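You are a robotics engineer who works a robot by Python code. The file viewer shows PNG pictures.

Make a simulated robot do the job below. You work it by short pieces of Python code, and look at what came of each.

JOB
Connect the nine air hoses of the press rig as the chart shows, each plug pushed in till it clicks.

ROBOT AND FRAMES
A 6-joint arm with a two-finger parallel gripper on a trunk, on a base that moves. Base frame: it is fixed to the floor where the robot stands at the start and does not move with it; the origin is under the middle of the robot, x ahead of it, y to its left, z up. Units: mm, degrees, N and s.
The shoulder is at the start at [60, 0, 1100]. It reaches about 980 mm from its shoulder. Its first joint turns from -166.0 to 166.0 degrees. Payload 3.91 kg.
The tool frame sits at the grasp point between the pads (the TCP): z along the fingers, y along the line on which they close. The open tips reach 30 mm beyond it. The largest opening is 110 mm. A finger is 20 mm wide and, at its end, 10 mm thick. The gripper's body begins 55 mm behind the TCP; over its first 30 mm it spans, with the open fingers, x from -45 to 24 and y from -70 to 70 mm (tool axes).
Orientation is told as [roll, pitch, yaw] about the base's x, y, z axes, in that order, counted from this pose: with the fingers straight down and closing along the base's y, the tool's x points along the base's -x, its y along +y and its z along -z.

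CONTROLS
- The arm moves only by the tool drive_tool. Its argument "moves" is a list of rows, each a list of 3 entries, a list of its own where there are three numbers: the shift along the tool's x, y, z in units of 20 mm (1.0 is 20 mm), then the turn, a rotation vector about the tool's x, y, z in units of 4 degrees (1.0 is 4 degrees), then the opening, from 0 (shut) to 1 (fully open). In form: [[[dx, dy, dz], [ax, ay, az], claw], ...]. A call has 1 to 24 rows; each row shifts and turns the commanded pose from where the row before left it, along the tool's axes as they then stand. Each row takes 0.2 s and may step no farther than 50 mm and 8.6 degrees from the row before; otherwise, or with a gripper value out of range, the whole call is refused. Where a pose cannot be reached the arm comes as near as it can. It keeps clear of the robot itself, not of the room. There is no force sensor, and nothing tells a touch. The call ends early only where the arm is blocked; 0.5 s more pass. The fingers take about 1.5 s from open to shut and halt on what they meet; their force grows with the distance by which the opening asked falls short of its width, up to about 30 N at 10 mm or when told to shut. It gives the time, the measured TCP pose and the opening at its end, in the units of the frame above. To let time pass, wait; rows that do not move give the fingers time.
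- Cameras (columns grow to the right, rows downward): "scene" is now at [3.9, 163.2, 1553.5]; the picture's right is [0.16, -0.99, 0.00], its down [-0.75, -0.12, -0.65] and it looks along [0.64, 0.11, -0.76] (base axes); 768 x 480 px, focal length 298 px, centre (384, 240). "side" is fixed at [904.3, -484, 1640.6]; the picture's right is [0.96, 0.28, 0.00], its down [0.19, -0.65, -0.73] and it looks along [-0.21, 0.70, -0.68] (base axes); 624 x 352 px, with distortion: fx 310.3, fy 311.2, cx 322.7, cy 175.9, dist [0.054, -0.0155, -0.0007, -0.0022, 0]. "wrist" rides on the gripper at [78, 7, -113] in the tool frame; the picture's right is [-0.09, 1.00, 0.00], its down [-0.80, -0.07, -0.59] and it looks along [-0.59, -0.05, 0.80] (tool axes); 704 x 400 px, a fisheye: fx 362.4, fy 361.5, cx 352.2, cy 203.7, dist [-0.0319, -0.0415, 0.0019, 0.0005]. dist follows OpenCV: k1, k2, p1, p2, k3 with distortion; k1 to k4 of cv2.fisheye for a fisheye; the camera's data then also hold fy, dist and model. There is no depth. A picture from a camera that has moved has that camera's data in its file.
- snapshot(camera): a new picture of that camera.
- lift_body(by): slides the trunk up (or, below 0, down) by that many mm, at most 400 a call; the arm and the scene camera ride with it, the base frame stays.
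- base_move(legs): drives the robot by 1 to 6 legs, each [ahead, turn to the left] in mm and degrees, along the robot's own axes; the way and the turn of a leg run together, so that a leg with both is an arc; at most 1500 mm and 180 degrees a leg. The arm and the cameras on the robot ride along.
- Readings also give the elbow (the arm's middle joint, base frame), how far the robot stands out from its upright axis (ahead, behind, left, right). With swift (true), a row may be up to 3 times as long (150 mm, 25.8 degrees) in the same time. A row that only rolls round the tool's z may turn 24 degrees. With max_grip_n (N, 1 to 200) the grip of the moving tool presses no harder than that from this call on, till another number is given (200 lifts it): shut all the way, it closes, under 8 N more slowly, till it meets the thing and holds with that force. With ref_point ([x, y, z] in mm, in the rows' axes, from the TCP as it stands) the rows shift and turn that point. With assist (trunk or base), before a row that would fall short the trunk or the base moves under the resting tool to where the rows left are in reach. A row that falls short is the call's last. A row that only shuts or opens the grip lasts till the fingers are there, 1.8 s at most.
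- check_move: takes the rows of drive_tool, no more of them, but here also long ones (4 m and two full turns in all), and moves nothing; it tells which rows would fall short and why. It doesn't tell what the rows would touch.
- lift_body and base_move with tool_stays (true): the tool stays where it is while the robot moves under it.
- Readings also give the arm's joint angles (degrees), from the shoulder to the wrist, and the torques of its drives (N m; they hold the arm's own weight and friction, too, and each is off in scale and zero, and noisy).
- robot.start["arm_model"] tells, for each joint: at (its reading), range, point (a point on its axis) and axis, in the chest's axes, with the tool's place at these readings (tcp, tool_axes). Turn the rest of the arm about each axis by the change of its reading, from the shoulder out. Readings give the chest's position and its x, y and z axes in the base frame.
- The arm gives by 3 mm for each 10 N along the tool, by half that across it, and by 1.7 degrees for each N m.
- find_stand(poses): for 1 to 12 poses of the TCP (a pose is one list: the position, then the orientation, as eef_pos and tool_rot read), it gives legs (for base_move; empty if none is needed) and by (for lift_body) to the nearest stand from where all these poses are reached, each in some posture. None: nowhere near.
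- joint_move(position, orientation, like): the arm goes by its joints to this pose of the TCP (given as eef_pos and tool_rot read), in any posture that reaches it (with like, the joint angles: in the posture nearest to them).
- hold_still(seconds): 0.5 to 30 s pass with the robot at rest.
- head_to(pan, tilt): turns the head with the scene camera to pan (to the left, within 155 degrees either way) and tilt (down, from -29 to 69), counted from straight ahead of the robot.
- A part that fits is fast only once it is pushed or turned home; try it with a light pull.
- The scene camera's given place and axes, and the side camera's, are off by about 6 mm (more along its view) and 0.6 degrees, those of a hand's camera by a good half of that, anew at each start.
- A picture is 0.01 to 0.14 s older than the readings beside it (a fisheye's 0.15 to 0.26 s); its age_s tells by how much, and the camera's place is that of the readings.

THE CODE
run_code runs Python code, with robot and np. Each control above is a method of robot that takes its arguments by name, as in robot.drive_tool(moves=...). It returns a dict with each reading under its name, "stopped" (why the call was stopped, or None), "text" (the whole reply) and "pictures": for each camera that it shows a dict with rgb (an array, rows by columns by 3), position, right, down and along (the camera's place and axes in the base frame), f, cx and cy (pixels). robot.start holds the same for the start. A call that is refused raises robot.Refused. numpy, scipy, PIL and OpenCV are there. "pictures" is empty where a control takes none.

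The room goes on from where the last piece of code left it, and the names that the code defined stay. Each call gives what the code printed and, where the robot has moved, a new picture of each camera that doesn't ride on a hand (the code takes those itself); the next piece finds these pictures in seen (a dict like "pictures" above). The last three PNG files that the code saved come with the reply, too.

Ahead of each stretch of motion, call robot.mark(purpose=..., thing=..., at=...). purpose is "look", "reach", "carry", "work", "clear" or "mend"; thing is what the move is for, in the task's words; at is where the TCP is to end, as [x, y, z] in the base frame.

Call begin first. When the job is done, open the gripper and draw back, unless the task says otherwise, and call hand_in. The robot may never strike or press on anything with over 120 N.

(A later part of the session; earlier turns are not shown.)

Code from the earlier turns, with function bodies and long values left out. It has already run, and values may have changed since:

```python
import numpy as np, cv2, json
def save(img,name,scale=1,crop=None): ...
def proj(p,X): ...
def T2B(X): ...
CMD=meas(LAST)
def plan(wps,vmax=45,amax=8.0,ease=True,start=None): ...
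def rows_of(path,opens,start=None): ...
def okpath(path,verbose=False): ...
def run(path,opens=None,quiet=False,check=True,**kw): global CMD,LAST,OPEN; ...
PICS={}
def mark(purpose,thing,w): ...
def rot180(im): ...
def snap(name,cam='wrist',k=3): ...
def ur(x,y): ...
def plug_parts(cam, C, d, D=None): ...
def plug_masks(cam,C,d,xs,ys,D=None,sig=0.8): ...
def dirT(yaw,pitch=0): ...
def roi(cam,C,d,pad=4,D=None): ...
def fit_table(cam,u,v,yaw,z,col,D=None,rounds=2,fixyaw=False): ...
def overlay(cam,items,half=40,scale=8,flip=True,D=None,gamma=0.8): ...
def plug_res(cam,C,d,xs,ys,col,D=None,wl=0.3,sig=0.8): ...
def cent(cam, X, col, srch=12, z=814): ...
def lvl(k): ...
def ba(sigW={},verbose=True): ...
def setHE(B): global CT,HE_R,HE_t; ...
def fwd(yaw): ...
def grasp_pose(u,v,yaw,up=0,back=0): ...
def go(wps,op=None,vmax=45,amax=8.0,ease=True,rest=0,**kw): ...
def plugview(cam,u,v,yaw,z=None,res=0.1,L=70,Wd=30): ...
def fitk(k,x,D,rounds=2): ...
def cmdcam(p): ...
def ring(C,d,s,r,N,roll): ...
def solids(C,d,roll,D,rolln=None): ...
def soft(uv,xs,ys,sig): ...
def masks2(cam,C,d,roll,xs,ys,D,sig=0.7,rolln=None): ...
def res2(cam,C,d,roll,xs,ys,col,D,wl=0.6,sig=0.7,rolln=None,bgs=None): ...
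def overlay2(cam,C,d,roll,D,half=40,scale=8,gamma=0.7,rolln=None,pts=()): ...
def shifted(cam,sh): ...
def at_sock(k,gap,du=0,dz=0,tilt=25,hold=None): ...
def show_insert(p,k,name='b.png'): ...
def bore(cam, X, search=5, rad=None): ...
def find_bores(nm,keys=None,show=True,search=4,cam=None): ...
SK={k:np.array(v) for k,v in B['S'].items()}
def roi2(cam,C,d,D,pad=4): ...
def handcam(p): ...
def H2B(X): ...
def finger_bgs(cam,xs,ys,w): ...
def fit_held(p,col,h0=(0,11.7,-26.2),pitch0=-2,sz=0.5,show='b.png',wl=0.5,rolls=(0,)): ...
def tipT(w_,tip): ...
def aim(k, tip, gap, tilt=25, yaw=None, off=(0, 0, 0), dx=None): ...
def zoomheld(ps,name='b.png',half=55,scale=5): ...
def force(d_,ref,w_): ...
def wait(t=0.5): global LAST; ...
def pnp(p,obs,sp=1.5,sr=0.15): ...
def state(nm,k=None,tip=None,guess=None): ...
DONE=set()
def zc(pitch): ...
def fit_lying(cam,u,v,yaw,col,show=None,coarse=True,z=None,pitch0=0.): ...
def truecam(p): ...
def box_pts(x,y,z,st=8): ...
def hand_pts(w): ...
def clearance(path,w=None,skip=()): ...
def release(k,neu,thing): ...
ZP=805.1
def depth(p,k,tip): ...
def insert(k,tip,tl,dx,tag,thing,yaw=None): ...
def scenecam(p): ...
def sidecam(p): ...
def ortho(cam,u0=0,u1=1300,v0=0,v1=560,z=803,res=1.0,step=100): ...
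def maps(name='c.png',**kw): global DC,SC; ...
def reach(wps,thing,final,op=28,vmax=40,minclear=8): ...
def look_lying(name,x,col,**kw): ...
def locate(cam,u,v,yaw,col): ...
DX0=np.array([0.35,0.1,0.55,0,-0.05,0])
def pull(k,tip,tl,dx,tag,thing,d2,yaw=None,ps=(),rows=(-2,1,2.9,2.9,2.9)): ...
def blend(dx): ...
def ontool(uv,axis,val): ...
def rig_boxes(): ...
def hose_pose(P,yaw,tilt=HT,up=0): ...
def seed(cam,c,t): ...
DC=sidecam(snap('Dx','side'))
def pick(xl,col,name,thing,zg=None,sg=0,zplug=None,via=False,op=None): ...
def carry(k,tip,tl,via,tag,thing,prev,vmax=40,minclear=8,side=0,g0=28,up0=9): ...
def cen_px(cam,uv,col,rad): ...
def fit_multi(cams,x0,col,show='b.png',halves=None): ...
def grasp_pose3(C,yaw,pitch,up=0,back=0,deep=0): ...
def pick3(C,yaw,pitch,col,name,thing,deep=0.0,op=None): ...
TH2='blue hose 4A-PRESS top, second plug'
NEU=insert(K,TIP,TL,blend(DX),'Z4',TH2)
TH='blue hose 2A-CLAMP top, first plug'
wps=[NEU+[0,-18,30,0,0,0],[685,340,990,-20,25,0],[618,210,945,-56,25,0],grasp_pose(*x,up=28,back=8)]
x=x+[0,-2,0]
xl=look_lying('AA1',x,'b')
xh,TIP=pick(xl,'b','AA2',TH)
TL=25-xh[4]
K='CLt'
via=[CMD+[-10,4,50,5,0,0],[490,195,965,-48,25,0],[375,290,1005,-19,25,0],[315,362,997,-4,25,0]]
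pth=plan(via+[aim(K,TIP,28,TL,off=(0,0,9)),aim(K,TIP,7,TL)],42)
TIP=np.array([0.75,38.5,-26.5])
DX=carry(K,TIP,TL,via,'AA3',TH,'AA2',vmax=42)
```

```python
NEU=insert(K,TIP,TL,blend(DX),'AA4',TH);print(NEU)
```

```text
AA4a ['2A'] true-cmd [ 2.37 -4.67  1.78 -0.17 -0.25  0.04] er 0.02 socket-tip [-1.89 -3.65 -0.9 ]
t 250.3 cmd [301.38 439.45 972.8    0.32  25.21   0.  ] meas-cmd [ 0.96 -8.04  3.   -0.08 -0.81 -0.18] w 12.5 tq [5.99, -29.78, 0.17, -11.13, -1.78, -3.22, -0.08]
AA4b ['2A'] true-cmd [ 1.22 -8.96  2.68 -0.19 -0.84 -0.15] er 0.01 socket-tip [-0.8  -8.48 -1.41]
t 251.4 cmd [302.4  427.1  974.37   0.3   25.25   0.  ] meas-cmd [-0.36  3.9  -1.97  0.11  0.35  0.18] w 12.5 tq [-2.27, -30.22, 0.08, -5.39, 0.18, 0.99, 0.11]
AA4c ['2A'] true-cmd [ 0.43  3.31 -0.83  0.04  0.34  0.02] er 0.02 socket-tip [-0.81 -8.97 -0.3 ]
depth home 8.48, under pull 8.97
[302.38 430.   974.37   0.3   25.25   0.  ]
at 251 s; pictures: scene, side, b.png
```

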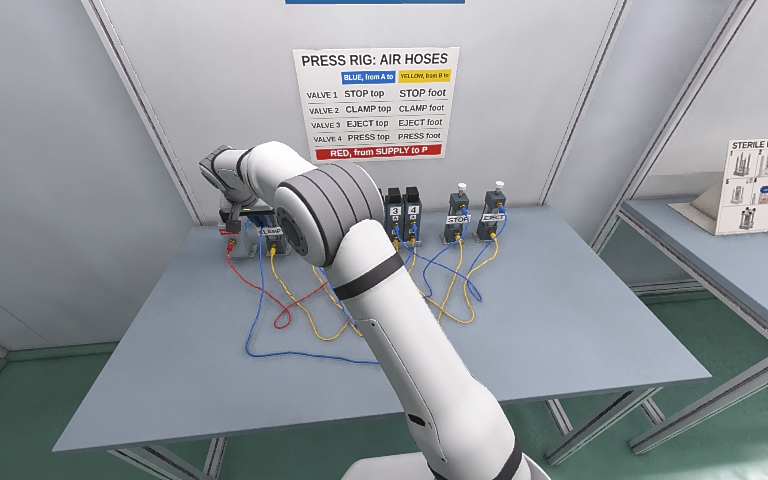

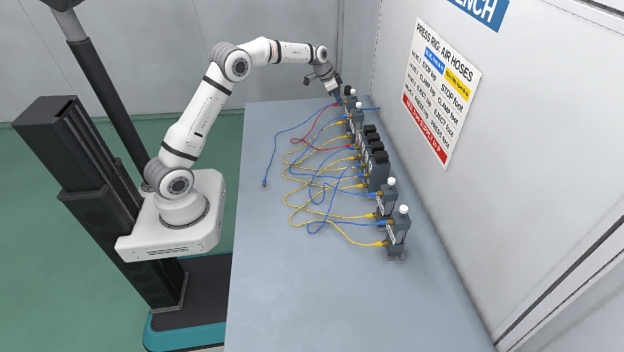

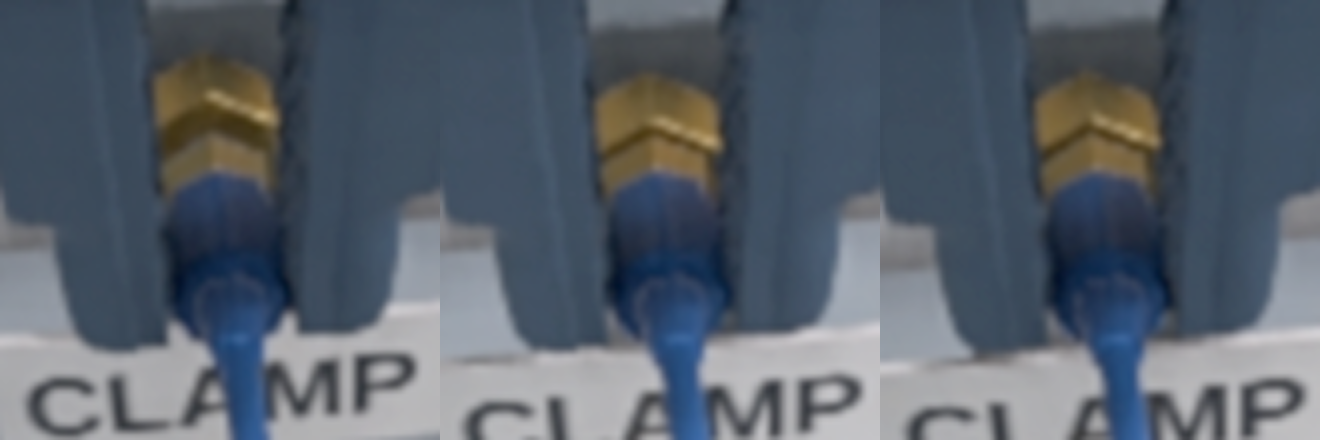

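```python
maps(u0=350,u1=750,v0=0,v1=260,res=0.5)
x2=locate(DC,608,100,-97,'b');xb_=fit_table(DC,*x2,ZP,'b')[0];print(xb_)
x=xb_+[0,-1.5,0];TH2='blue hose 2A-CLAMP top, second plug'
wps=[NEU+[0,-18,30,0,0,0],[360,345,1015,-16,25,0],[470,235,985,-52,25,0],[555,135,920,-82,25,0],grasp_pose(*x,up=28,back=8)]
pth=plan(wps,45,start=NEU);print(clearance(pth[1:],28),okpath(pth+[grasp_pose(*x)],True))
print(robot.check_move(moves=rows_of(pth+[grasp_pose(*x)],[28]*(len(pth)+1)))['text'][:300])
```

```text
located [602.81 100.12 -97.  ]
[609.71  99.67 -94.18]
rows 16 qmin [-40.55   8.55  67.55 -28.87  45.1   46.36] qmax [-34.34  38.97 138.8  -18.82  62.05 151.82] dq [1.45 5.54 7.12 2.79 5.05 9.78] err 0.0
([('CLt', 57.8), ('CL', 62.8), ('plugPRt', 70.3)], 28.6) True
every row is in reach
at 251 s; pictures: scene, side, c.png
```

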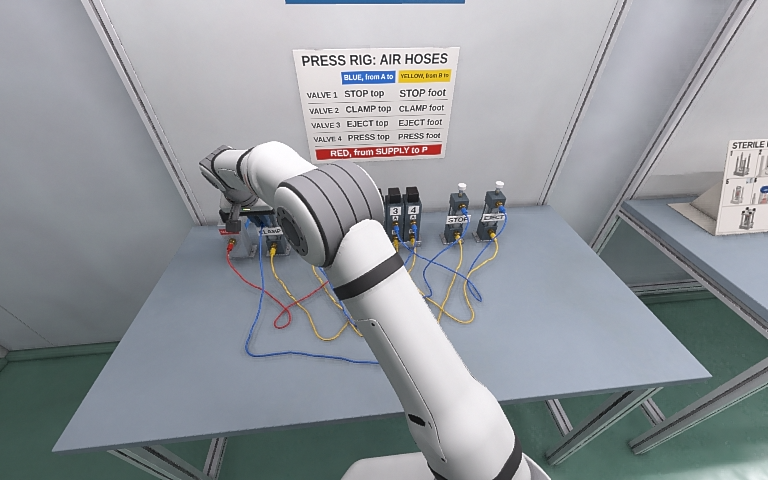

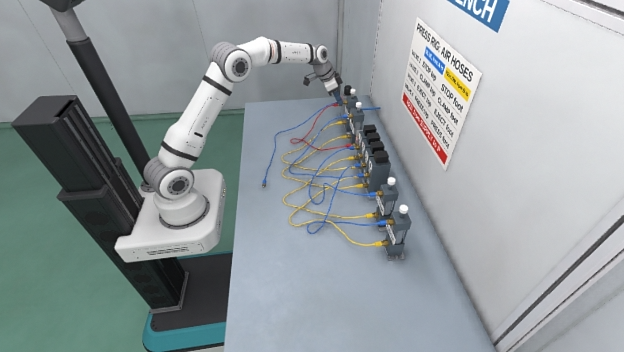

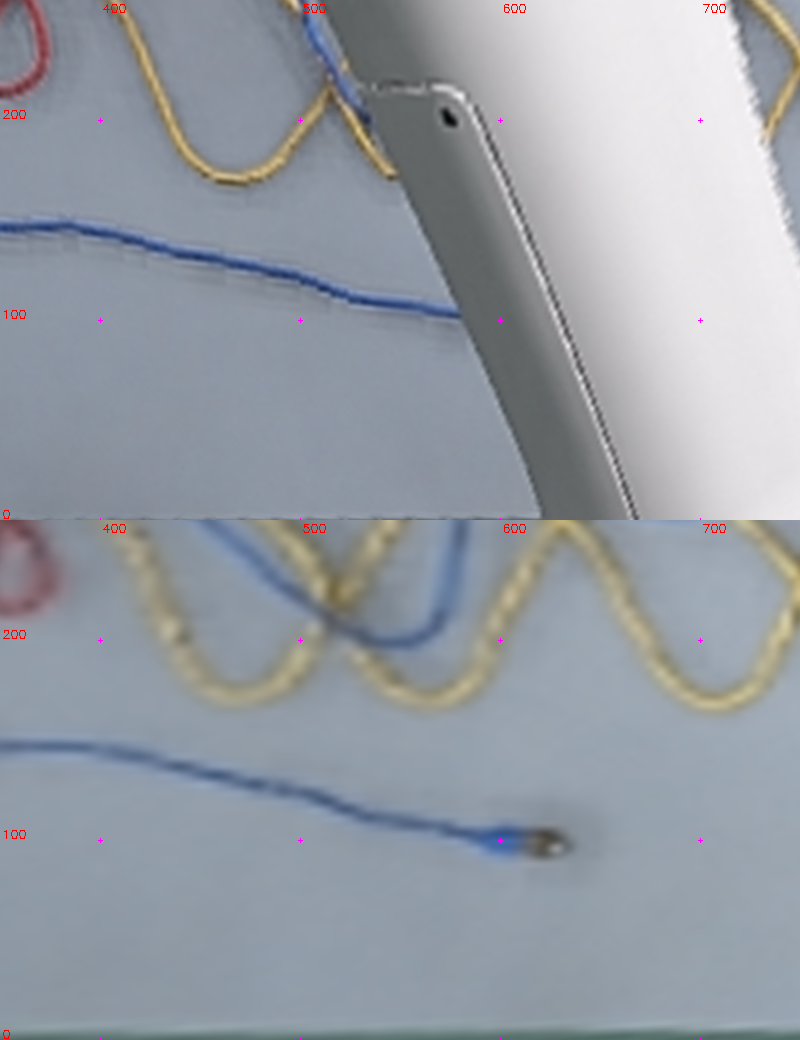

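```python
release(K,NEU,TH)
reach(wps,TH2,grasp_pose(*x),vmax=45)
xl=look_lying('AB1',x,'b')
```

```text
clear ([('plugCLt', 36.8), ('CLt', 57.8), ('CL', 62.8)], 28.6) rows 15
t 255.8 cmd [590.16  99.6  859.   -94.18  25.     0.  ] meas-cmd [-0.1  -0.77  0.3   0.03 -0.2  -0.18] w 28.5 tq [-0.65, -13.59, 0.14, -3.41, -0.05, 0.4, -0.09]
AB1 [] true-cmd [-0.1  -0.77  0.3   0.03 -0.2  -0.18] er 9.00 
lying [609.41  96.53 -95.58   0.8   13.27  17.23] rms 10.8
at 256 s; pictures: scene, side, b.png, a.png
```

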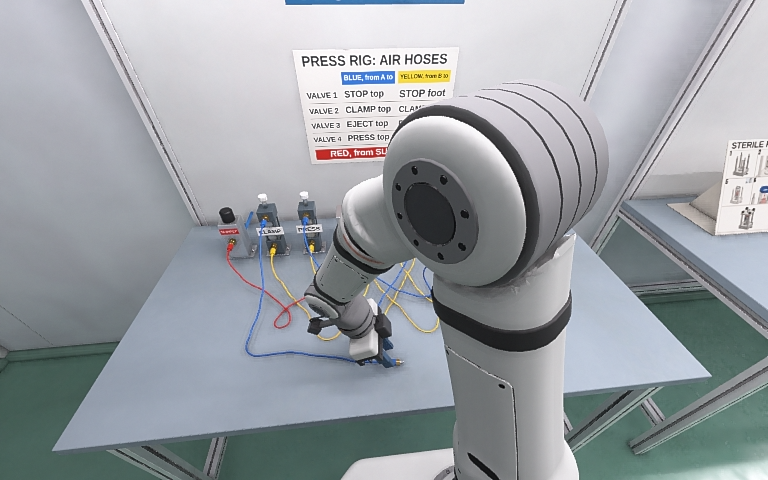

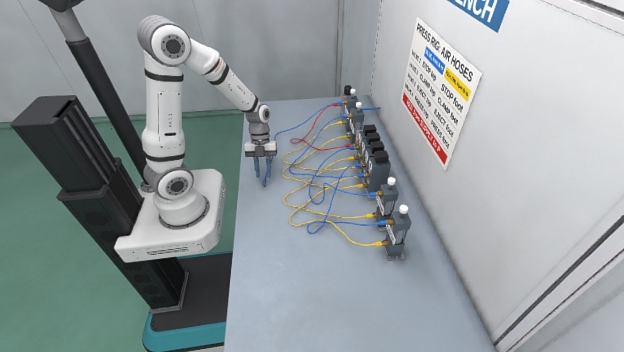

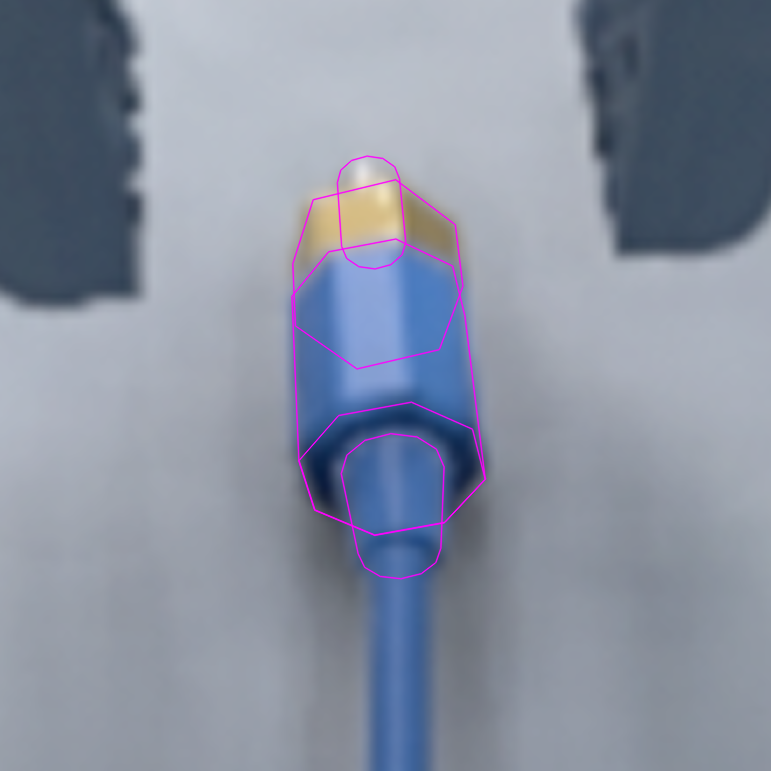

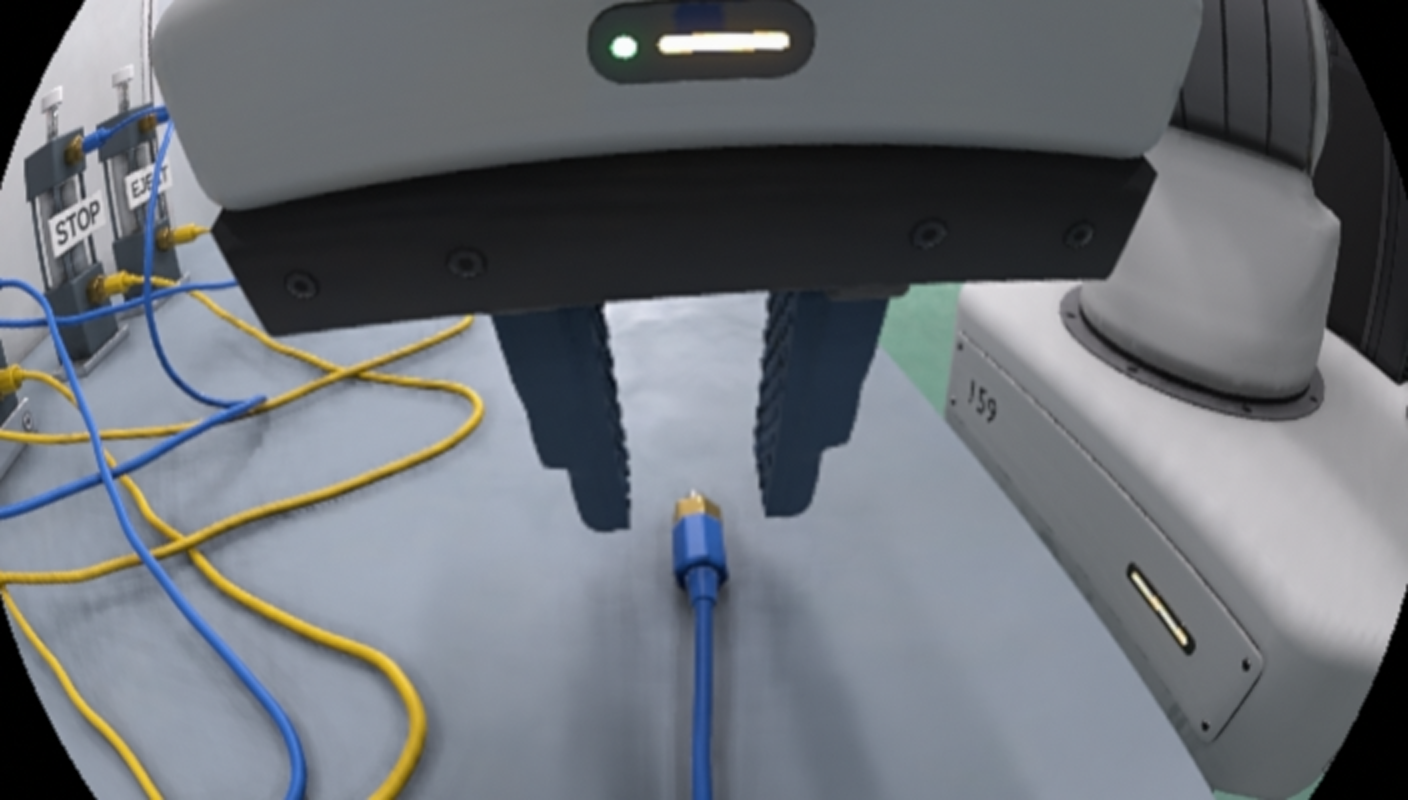

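```python
xh,TIP=pick(xl,'b','AB2',TH2);TL=25-xh[4];print(TIP,TL);K='2A'
via=[CMD+[-2,8,50,6,0,0],[592,185,960,-62,25,0],[600,285,980,-28,25,0],[607,358,962,-6,25,0]]
pth=plan(via+[aim(K,TIP,28,TL,off=(0,0,9)),aim(K,TIP,7,TL)],42);print(clearance(pth),okpath(pth,True))
```

```text
clear ([('plugP', 269.8), ('plug1A', 270.1), ('plugPRt', 270.6)], 0.6)
t 257.8 cmd [597.52  97.56 831.   -95.58  25.     0.  ] meas-cmd [ 1.64  1.02 -0.1   0.    0.    0.  ] w 12.0 tq [-0.51, -13.65, 0.08, -2.84, -0.07, 0.37, -0.06]
AB2 [] true-cmd [ 1.64  1.02 -0.1   0.    0.    0.  ] er 9.00 
held: C [  0.24  10.26 -26.07] yaw,pitch [-0.6   0.19] roll [19.5 21.1] tip [  0.51  35.76 -25.99] rms 10.8
range shifts 0.0 0.7 tip [  0.75  36.04 -26.38]
[  0.75  36.04 -26.38] 24.809267541891987
rows 16 qmin [-34.71   3.55 103.23 -32.12  27.94  17.29] qmax [-10.41  24.49 137.97  -9.08  56.9  149.5 ] dq [ 2.55  5.22  3.7   5.98  5.07 14.07] err 0.0
([('2A', 21.3), ('plug1A', 32.1), ('plug3A', 33.1)], 18.2) True
at 258 s; pictures: scene, side, b.png
```

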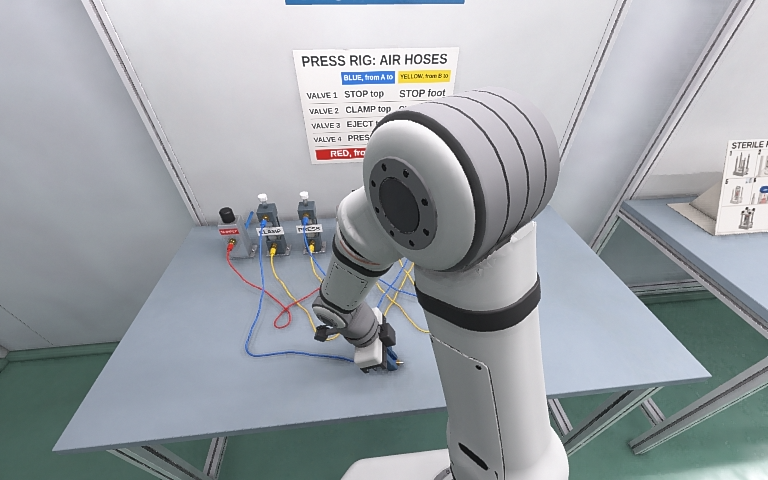

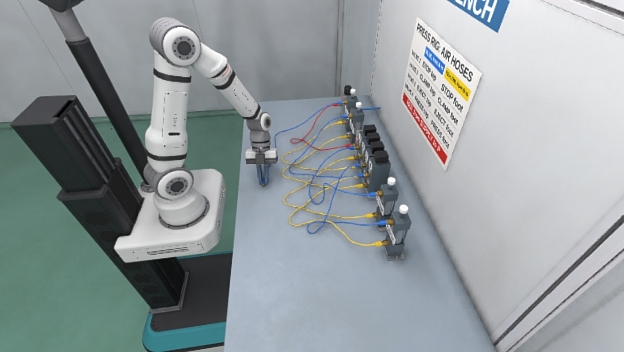

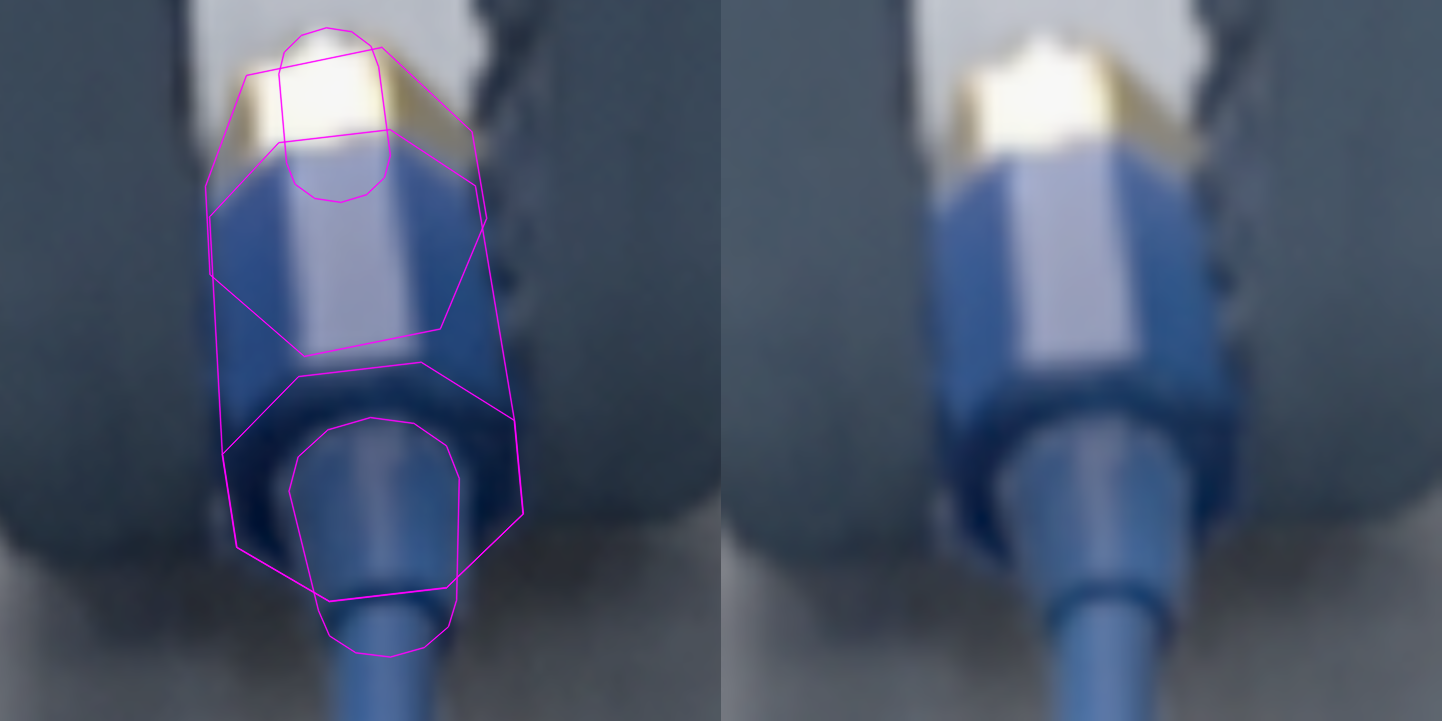

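```python
DX=carry(K,TIP,TL,via,'AB3',TH2,'AB2',vmax=42)
maps('b.png')
```

```text
clear ([('2A', 21.3), ('plug1A', 31.6), ('plug3A', 33.1)], 56.4) seated ([('2A', 4.9), ('valves', 19.2), ('plug1A', 29.4)], 94.4) rows 16
t 261.5 cmd [608.3  418.63 924.29   0.3   24.86   0.  ] meas-cmd [ 1.68  2.19 -1.39 -0.01  0.14 -0.09] w 12.0 tq [-0.88, -22.0, -0.1, -5.46, -0.11, -0.47, 0.01]
AB3 ['2A'] true-cmd [ 1.41  2.46 -0.93 -0.01  0.15 -0.09] er 0.00 socket-tip [-1.14  4.55  1.35]
bore seen-expected [-0. -0.]
at 262 s; pictures: scene, side, a.png, c.png, b.png
```

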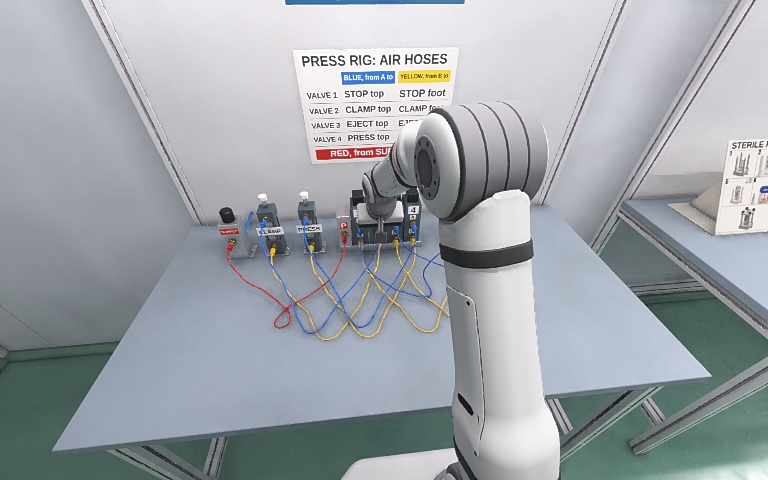

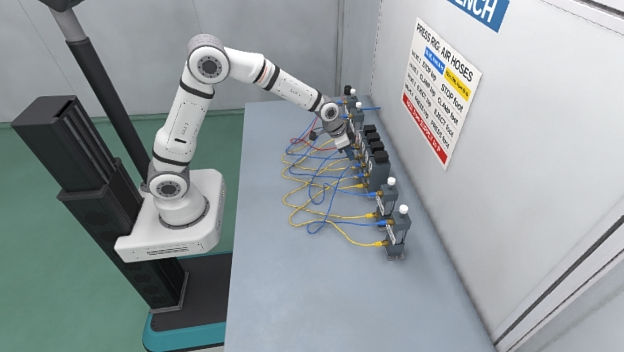

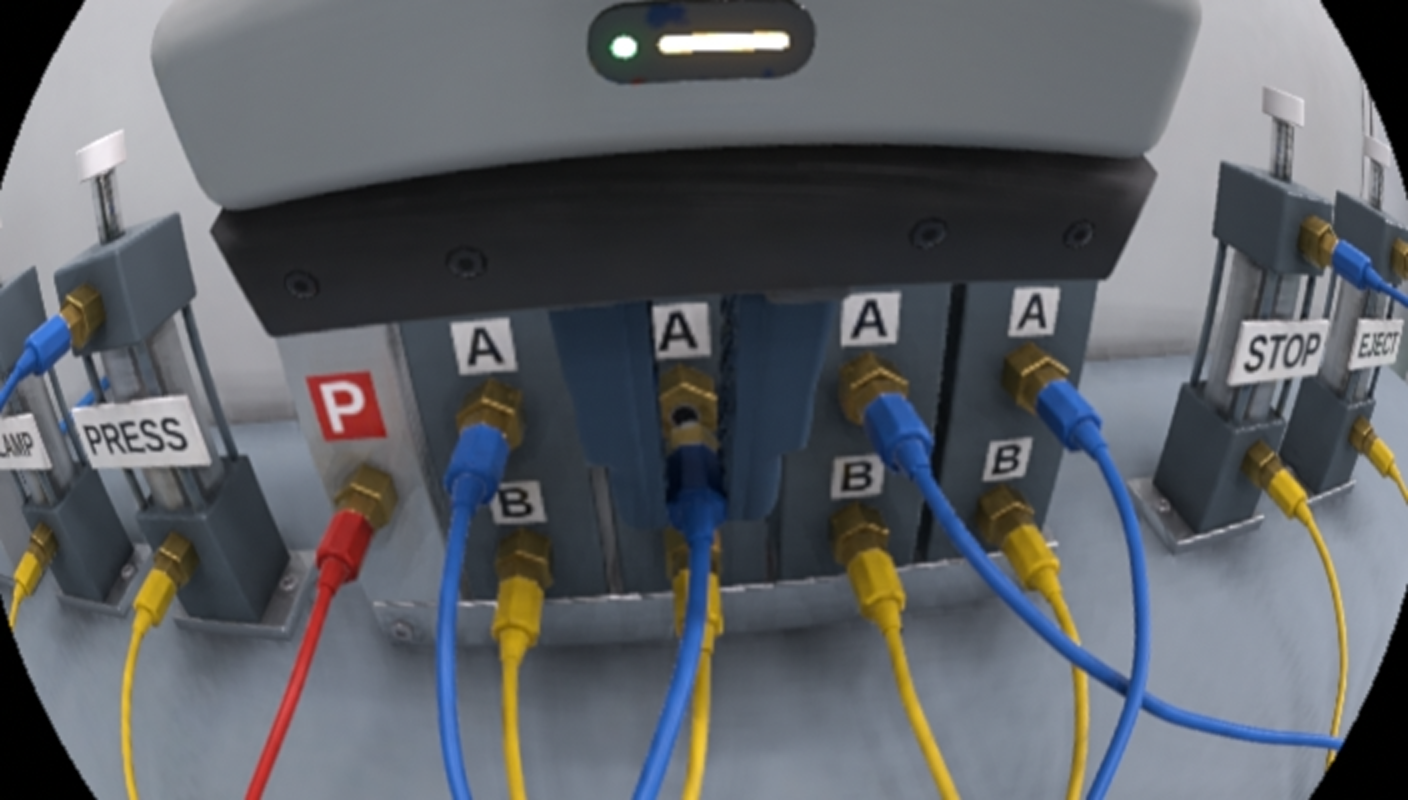

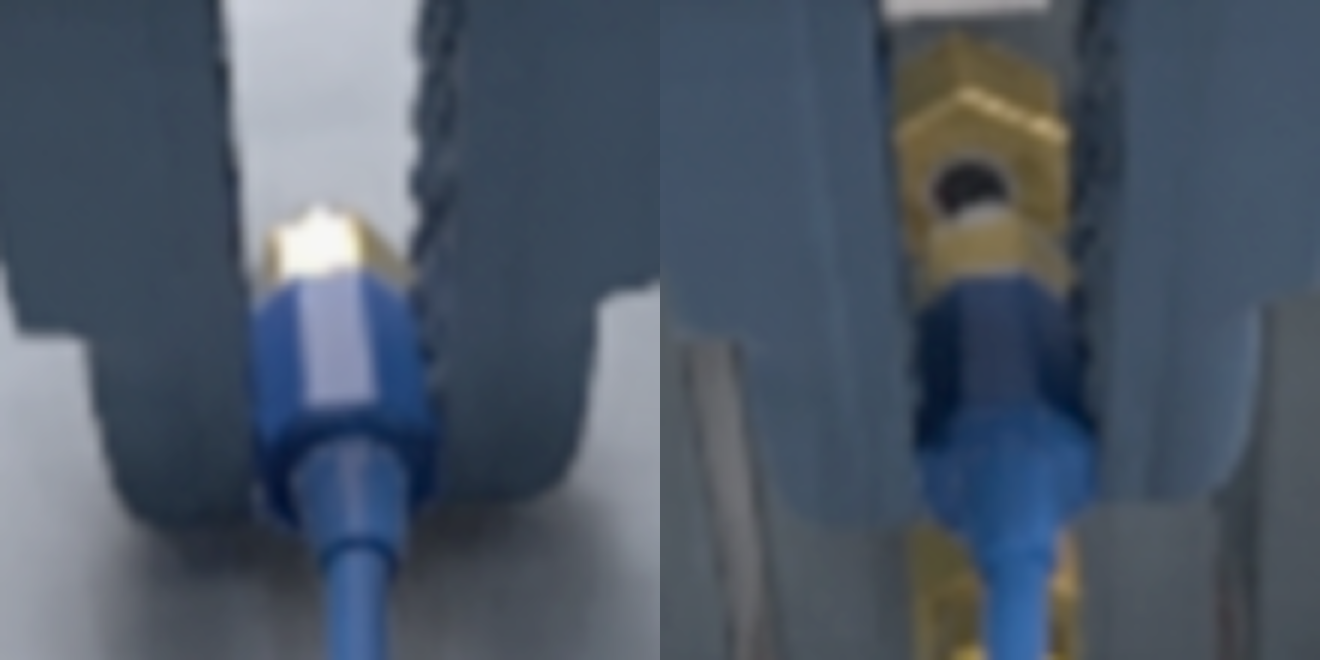

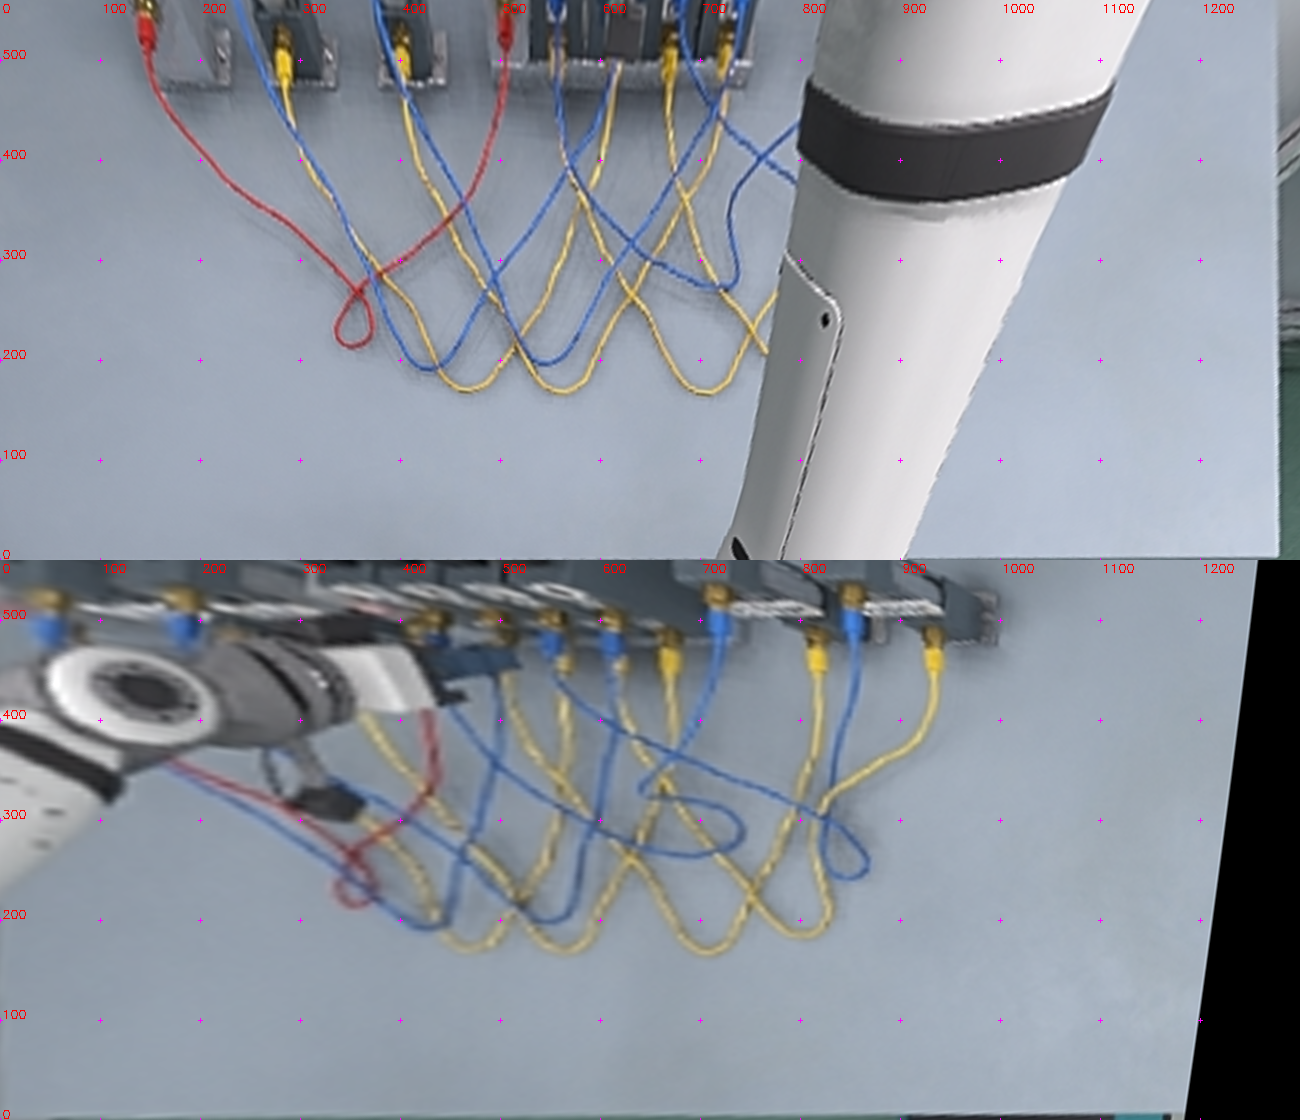

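```python
_fb=find_bores
def find_bores(nm,**kw):
    return {} if kw.get('keys')==[] else _fb(nm,**kw)
NEU=insert(K,TIP,TL,blend(DX),'AB4',TH2);print(NEU)
```

```text
AB4a [] true-cmd [ 0.55 -3.31 -0.12 -0.12 -0.62 -0.11] er 9.00 socket-tip [-0.04 -3.79  0.72]
t 263.7 cmd [607.94 442.51 924.62   0.3   24.82   0.02] meas-cmd [ 1.42 -6.28  0.28  0.19 -1.02 -0.11] w 12.0 tq [1.64, -23.14, 0.04, -11.36, -0.44, -3.53, 0.02]
AB4b [] true-cmd [ 1.42 -6.28  0.28  0.19 -1.02 -0.11] er 9.00 socket-tip [ -0.68 -10.03   0.57]
t 264.8 cmd [608.9  432.76 923.72   0.3   24.86   0.  ] meas-cmd [0.67 2.72 0.38 0.21 0.24 0.18] w 12.0 tq [1.35, -21.9, -0.1, -4.98, -0.21, 0.16, 0.13]
AB4c [] true-cmd [0.67 2.72 0.38 0.21 0.24 0.18] er 9.00 socket-tip [-0.74 -9.89  0.56]
depth home 10.03, under pull 9.89
[608.89 435.66 923.72   0.3   24.86   0.  ]
at 265 s; pictures: scene, side, b.png
```

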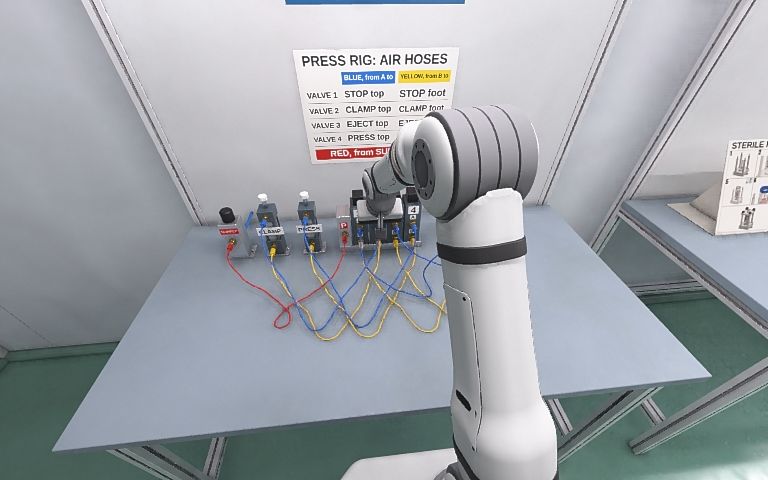

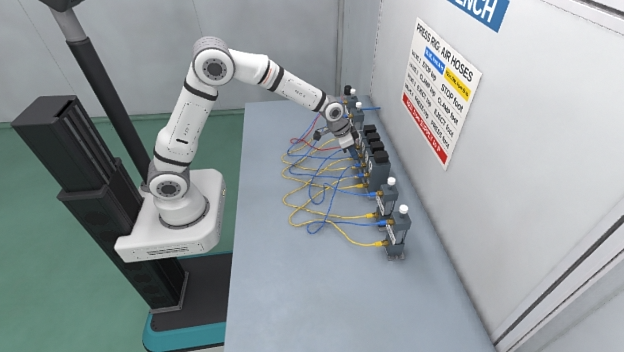

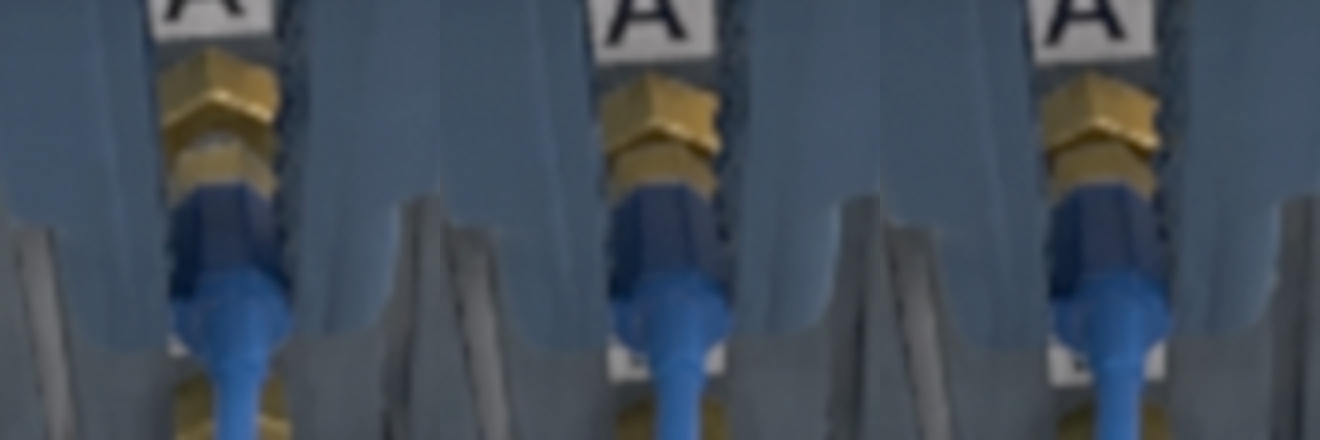

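```python
END=np.array([612,300,1010,0.3,25,0.])
wps=[NEU+[0,-18,30,0,0,0],END]
pth=plan(wps,42,start=NEU);print(clearance(pth[1:],50),okpath(pth,True))
release(K,NEU,TH2)
mark('clear','hand, away from the press rig',END)
pth=plan(wps,42);run(pth+[pth[-1]]*2,[28,28]+[60]*len(pth))
p=snap('END');save(rot180(p['rgb']),'a.png',2)
maps()
save(cv2.resize(DC['rgb'][80:280,260:460],None,fx=5,fy=5,interpolation=cv2.INTER_CUBIC),'b.png')
```

```text
rows 6 qmin [-13.23   3.59 100.53  -9.63  30.69  16.36] qmax [-10.33  24.5  117.69  -8.23  34.72  19.78] dq [0.83 5.58 5.02 0.49 2.13 1.11] err 0.0
([('plug1A', 39.3), ('plug3A', 39.4), ('valves', 52.6)], 137.8) True
t 267.4 cmd [ 612.   300.  1010.     0.3   25.     0. ] meas-cmd [0.19 1.89 1.   0.17 0.2  0.09] w 59.9 tq [-0.5, -12.96, -0.06, -6.11, 0.02, -0.31, -0.08]
at 267 s; pictures: scene, side, a.png, c.png, b.png
```

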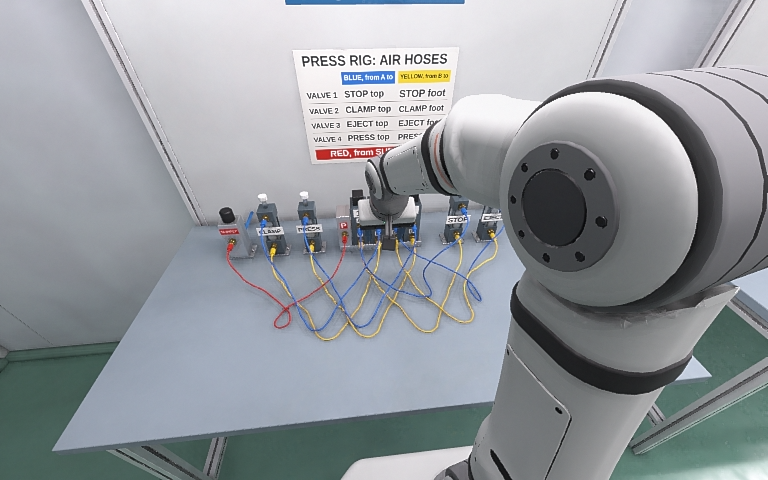

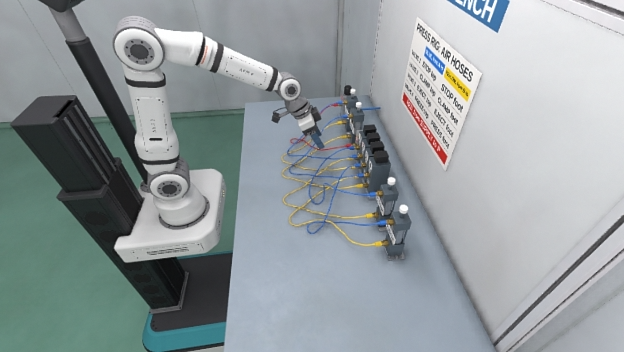

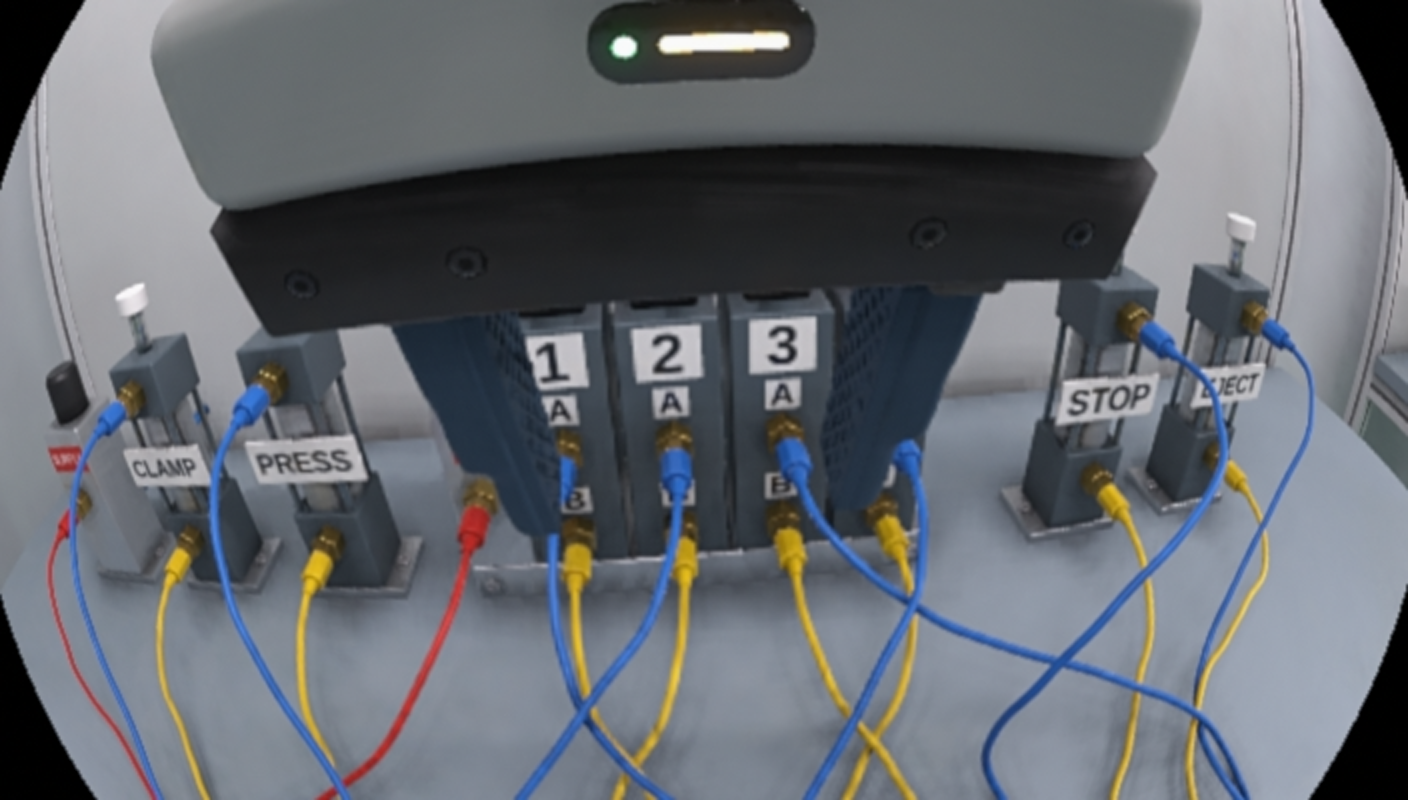

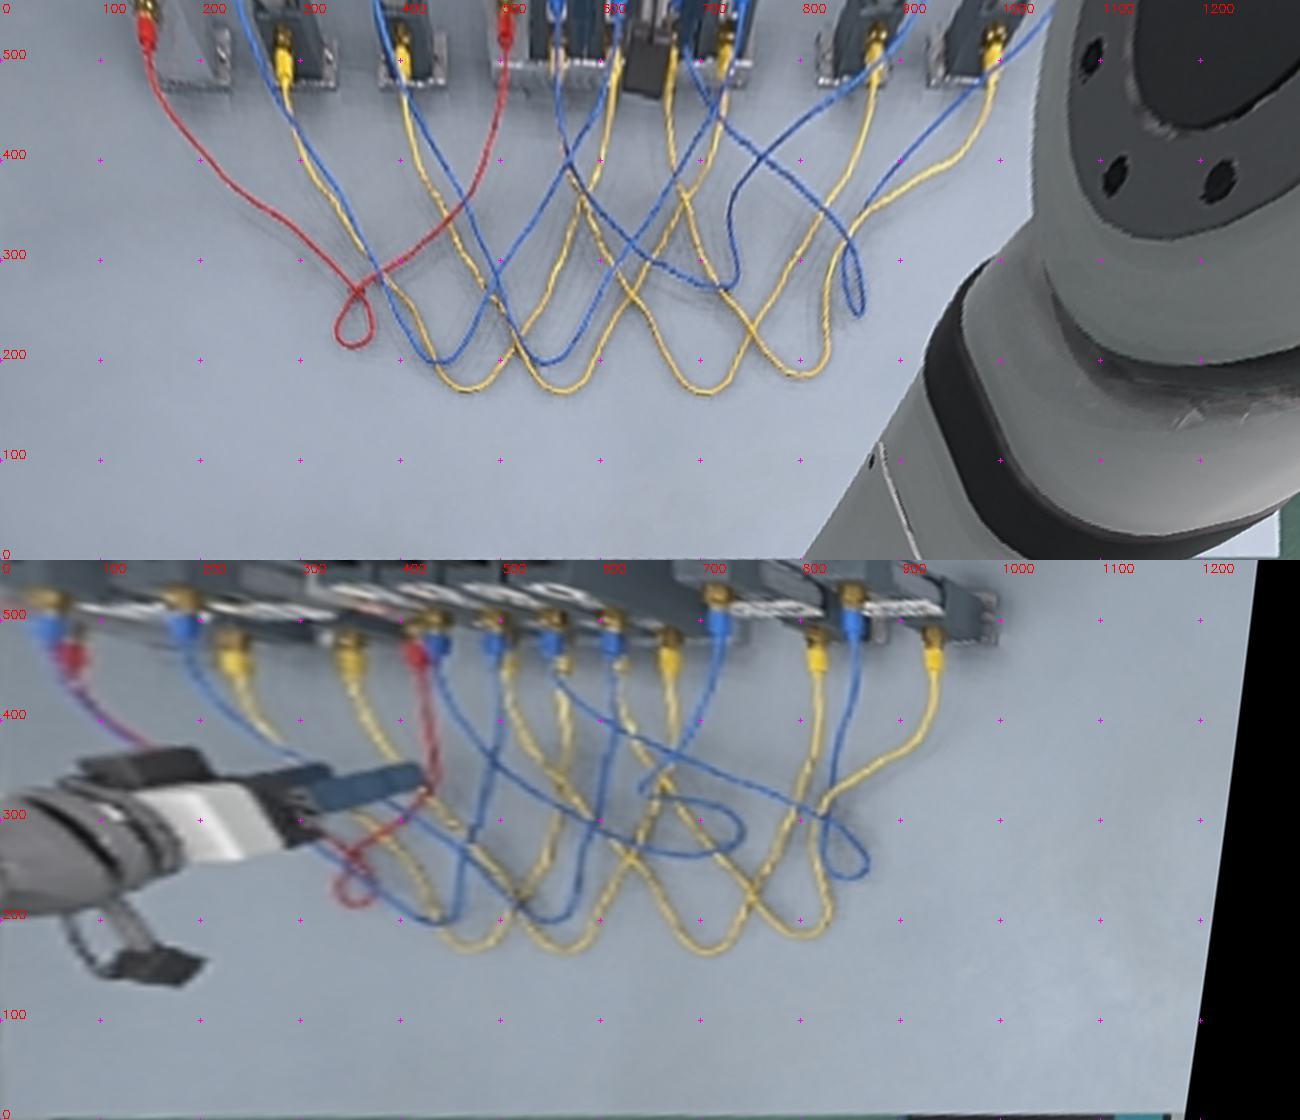

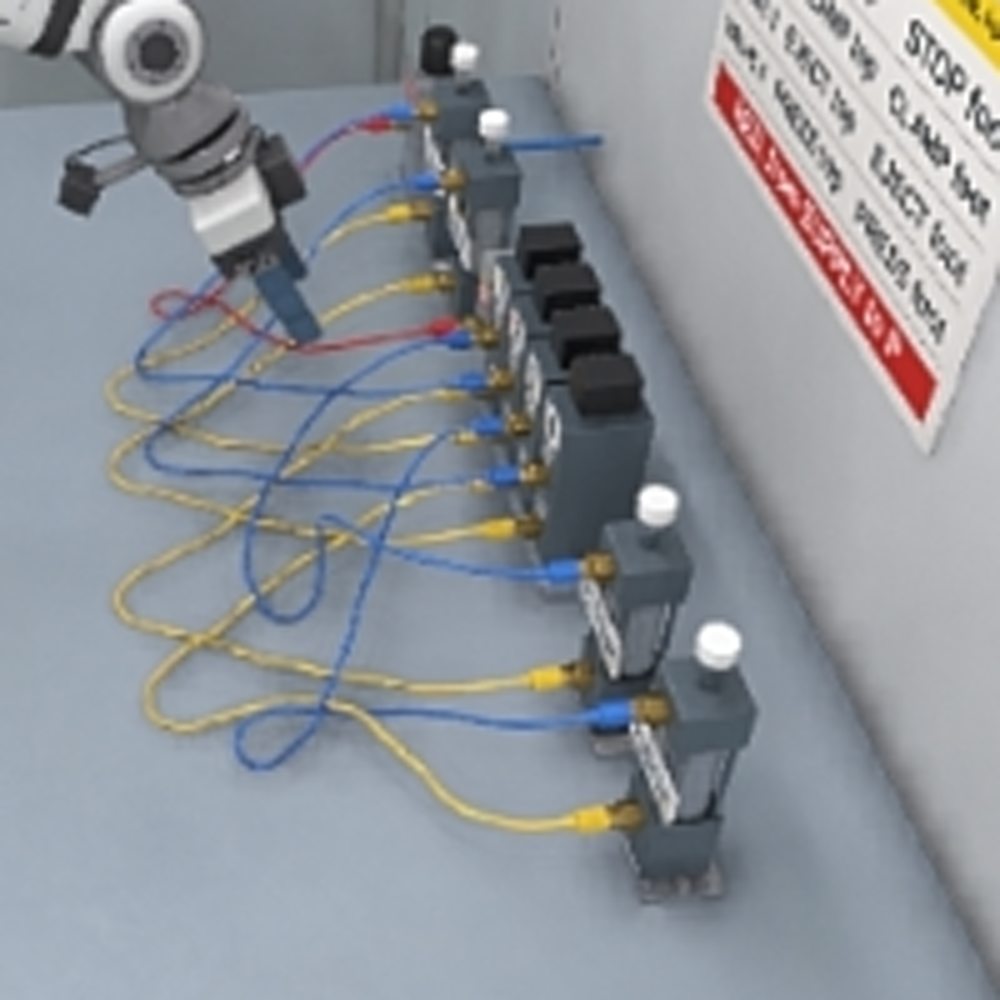

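```python
src={'SUP':'AA3','CLt':'END','CLf':'AB4c','PRt':'AB4c','PRf':'AB4c','P':'AB4c','1A':'AB4c','1B':'AB4c','2A':'END','2B':'Z4c','3A':'AB4c','3B':'AB4c','4A':'AB4c','4B':'AB4c','STt':'AB4c','STf':'AB4c','EJt':'Z4c','EJf':'AB4c'}
PICS['END']['true']=PICS['END']['cmd']+DX0
tiles=[]
for k_,nm_ in src.items():
    c_=truecam(PICS[nm_]);q_=proj(c_,T2B(SK[k_]-[0,8,0]));r_=np.linalg.norm(T2B(SK[k_])-c_['position']);h_=int(24*362/r_*0.62)+6
    t_=cv2.getRectSubPix(c_['rgb'],(2*h_+1,2*h_+1),tuple(map(float,q_)));t_=rot180(cv2.resize((255*(t_/255.)**0.75).astype(np.uint8),(250,250),interpolation=cv2.INTER_CUBIC)).copy()
    cv2.putText(t_,k_,(4,20),0,0.7,(255,0,255),2);tiles.append(t_)
save(np.vstack([np.hstack(tiles[i_:i_+6]) for i_ in (0,6,12)]),'a.png')
save(cv2.resize(PICS['Sx']['rgb'][40:170,285:470],None,fx=5,fy=5,interpolation=cv2.INTER_CUBIC),'b.png')
print(sorted(DONE),len(DONE),clearance([CMD],60))
```

```text
['1A', '1B', '2A', '2B', '3A', '3B', '4A', '4B', 'CLf', 'CLt', 'EJf', 'EJt', 'P', 'PRf', 'PRt', 'STf', 'STt', 'SUP'] 18 ([('plug3A', 133.9), ('plug1A', 134.0), ('plug2A', 135.4)], 179.6)
at 267 s; pictures: a.png, b.png
```

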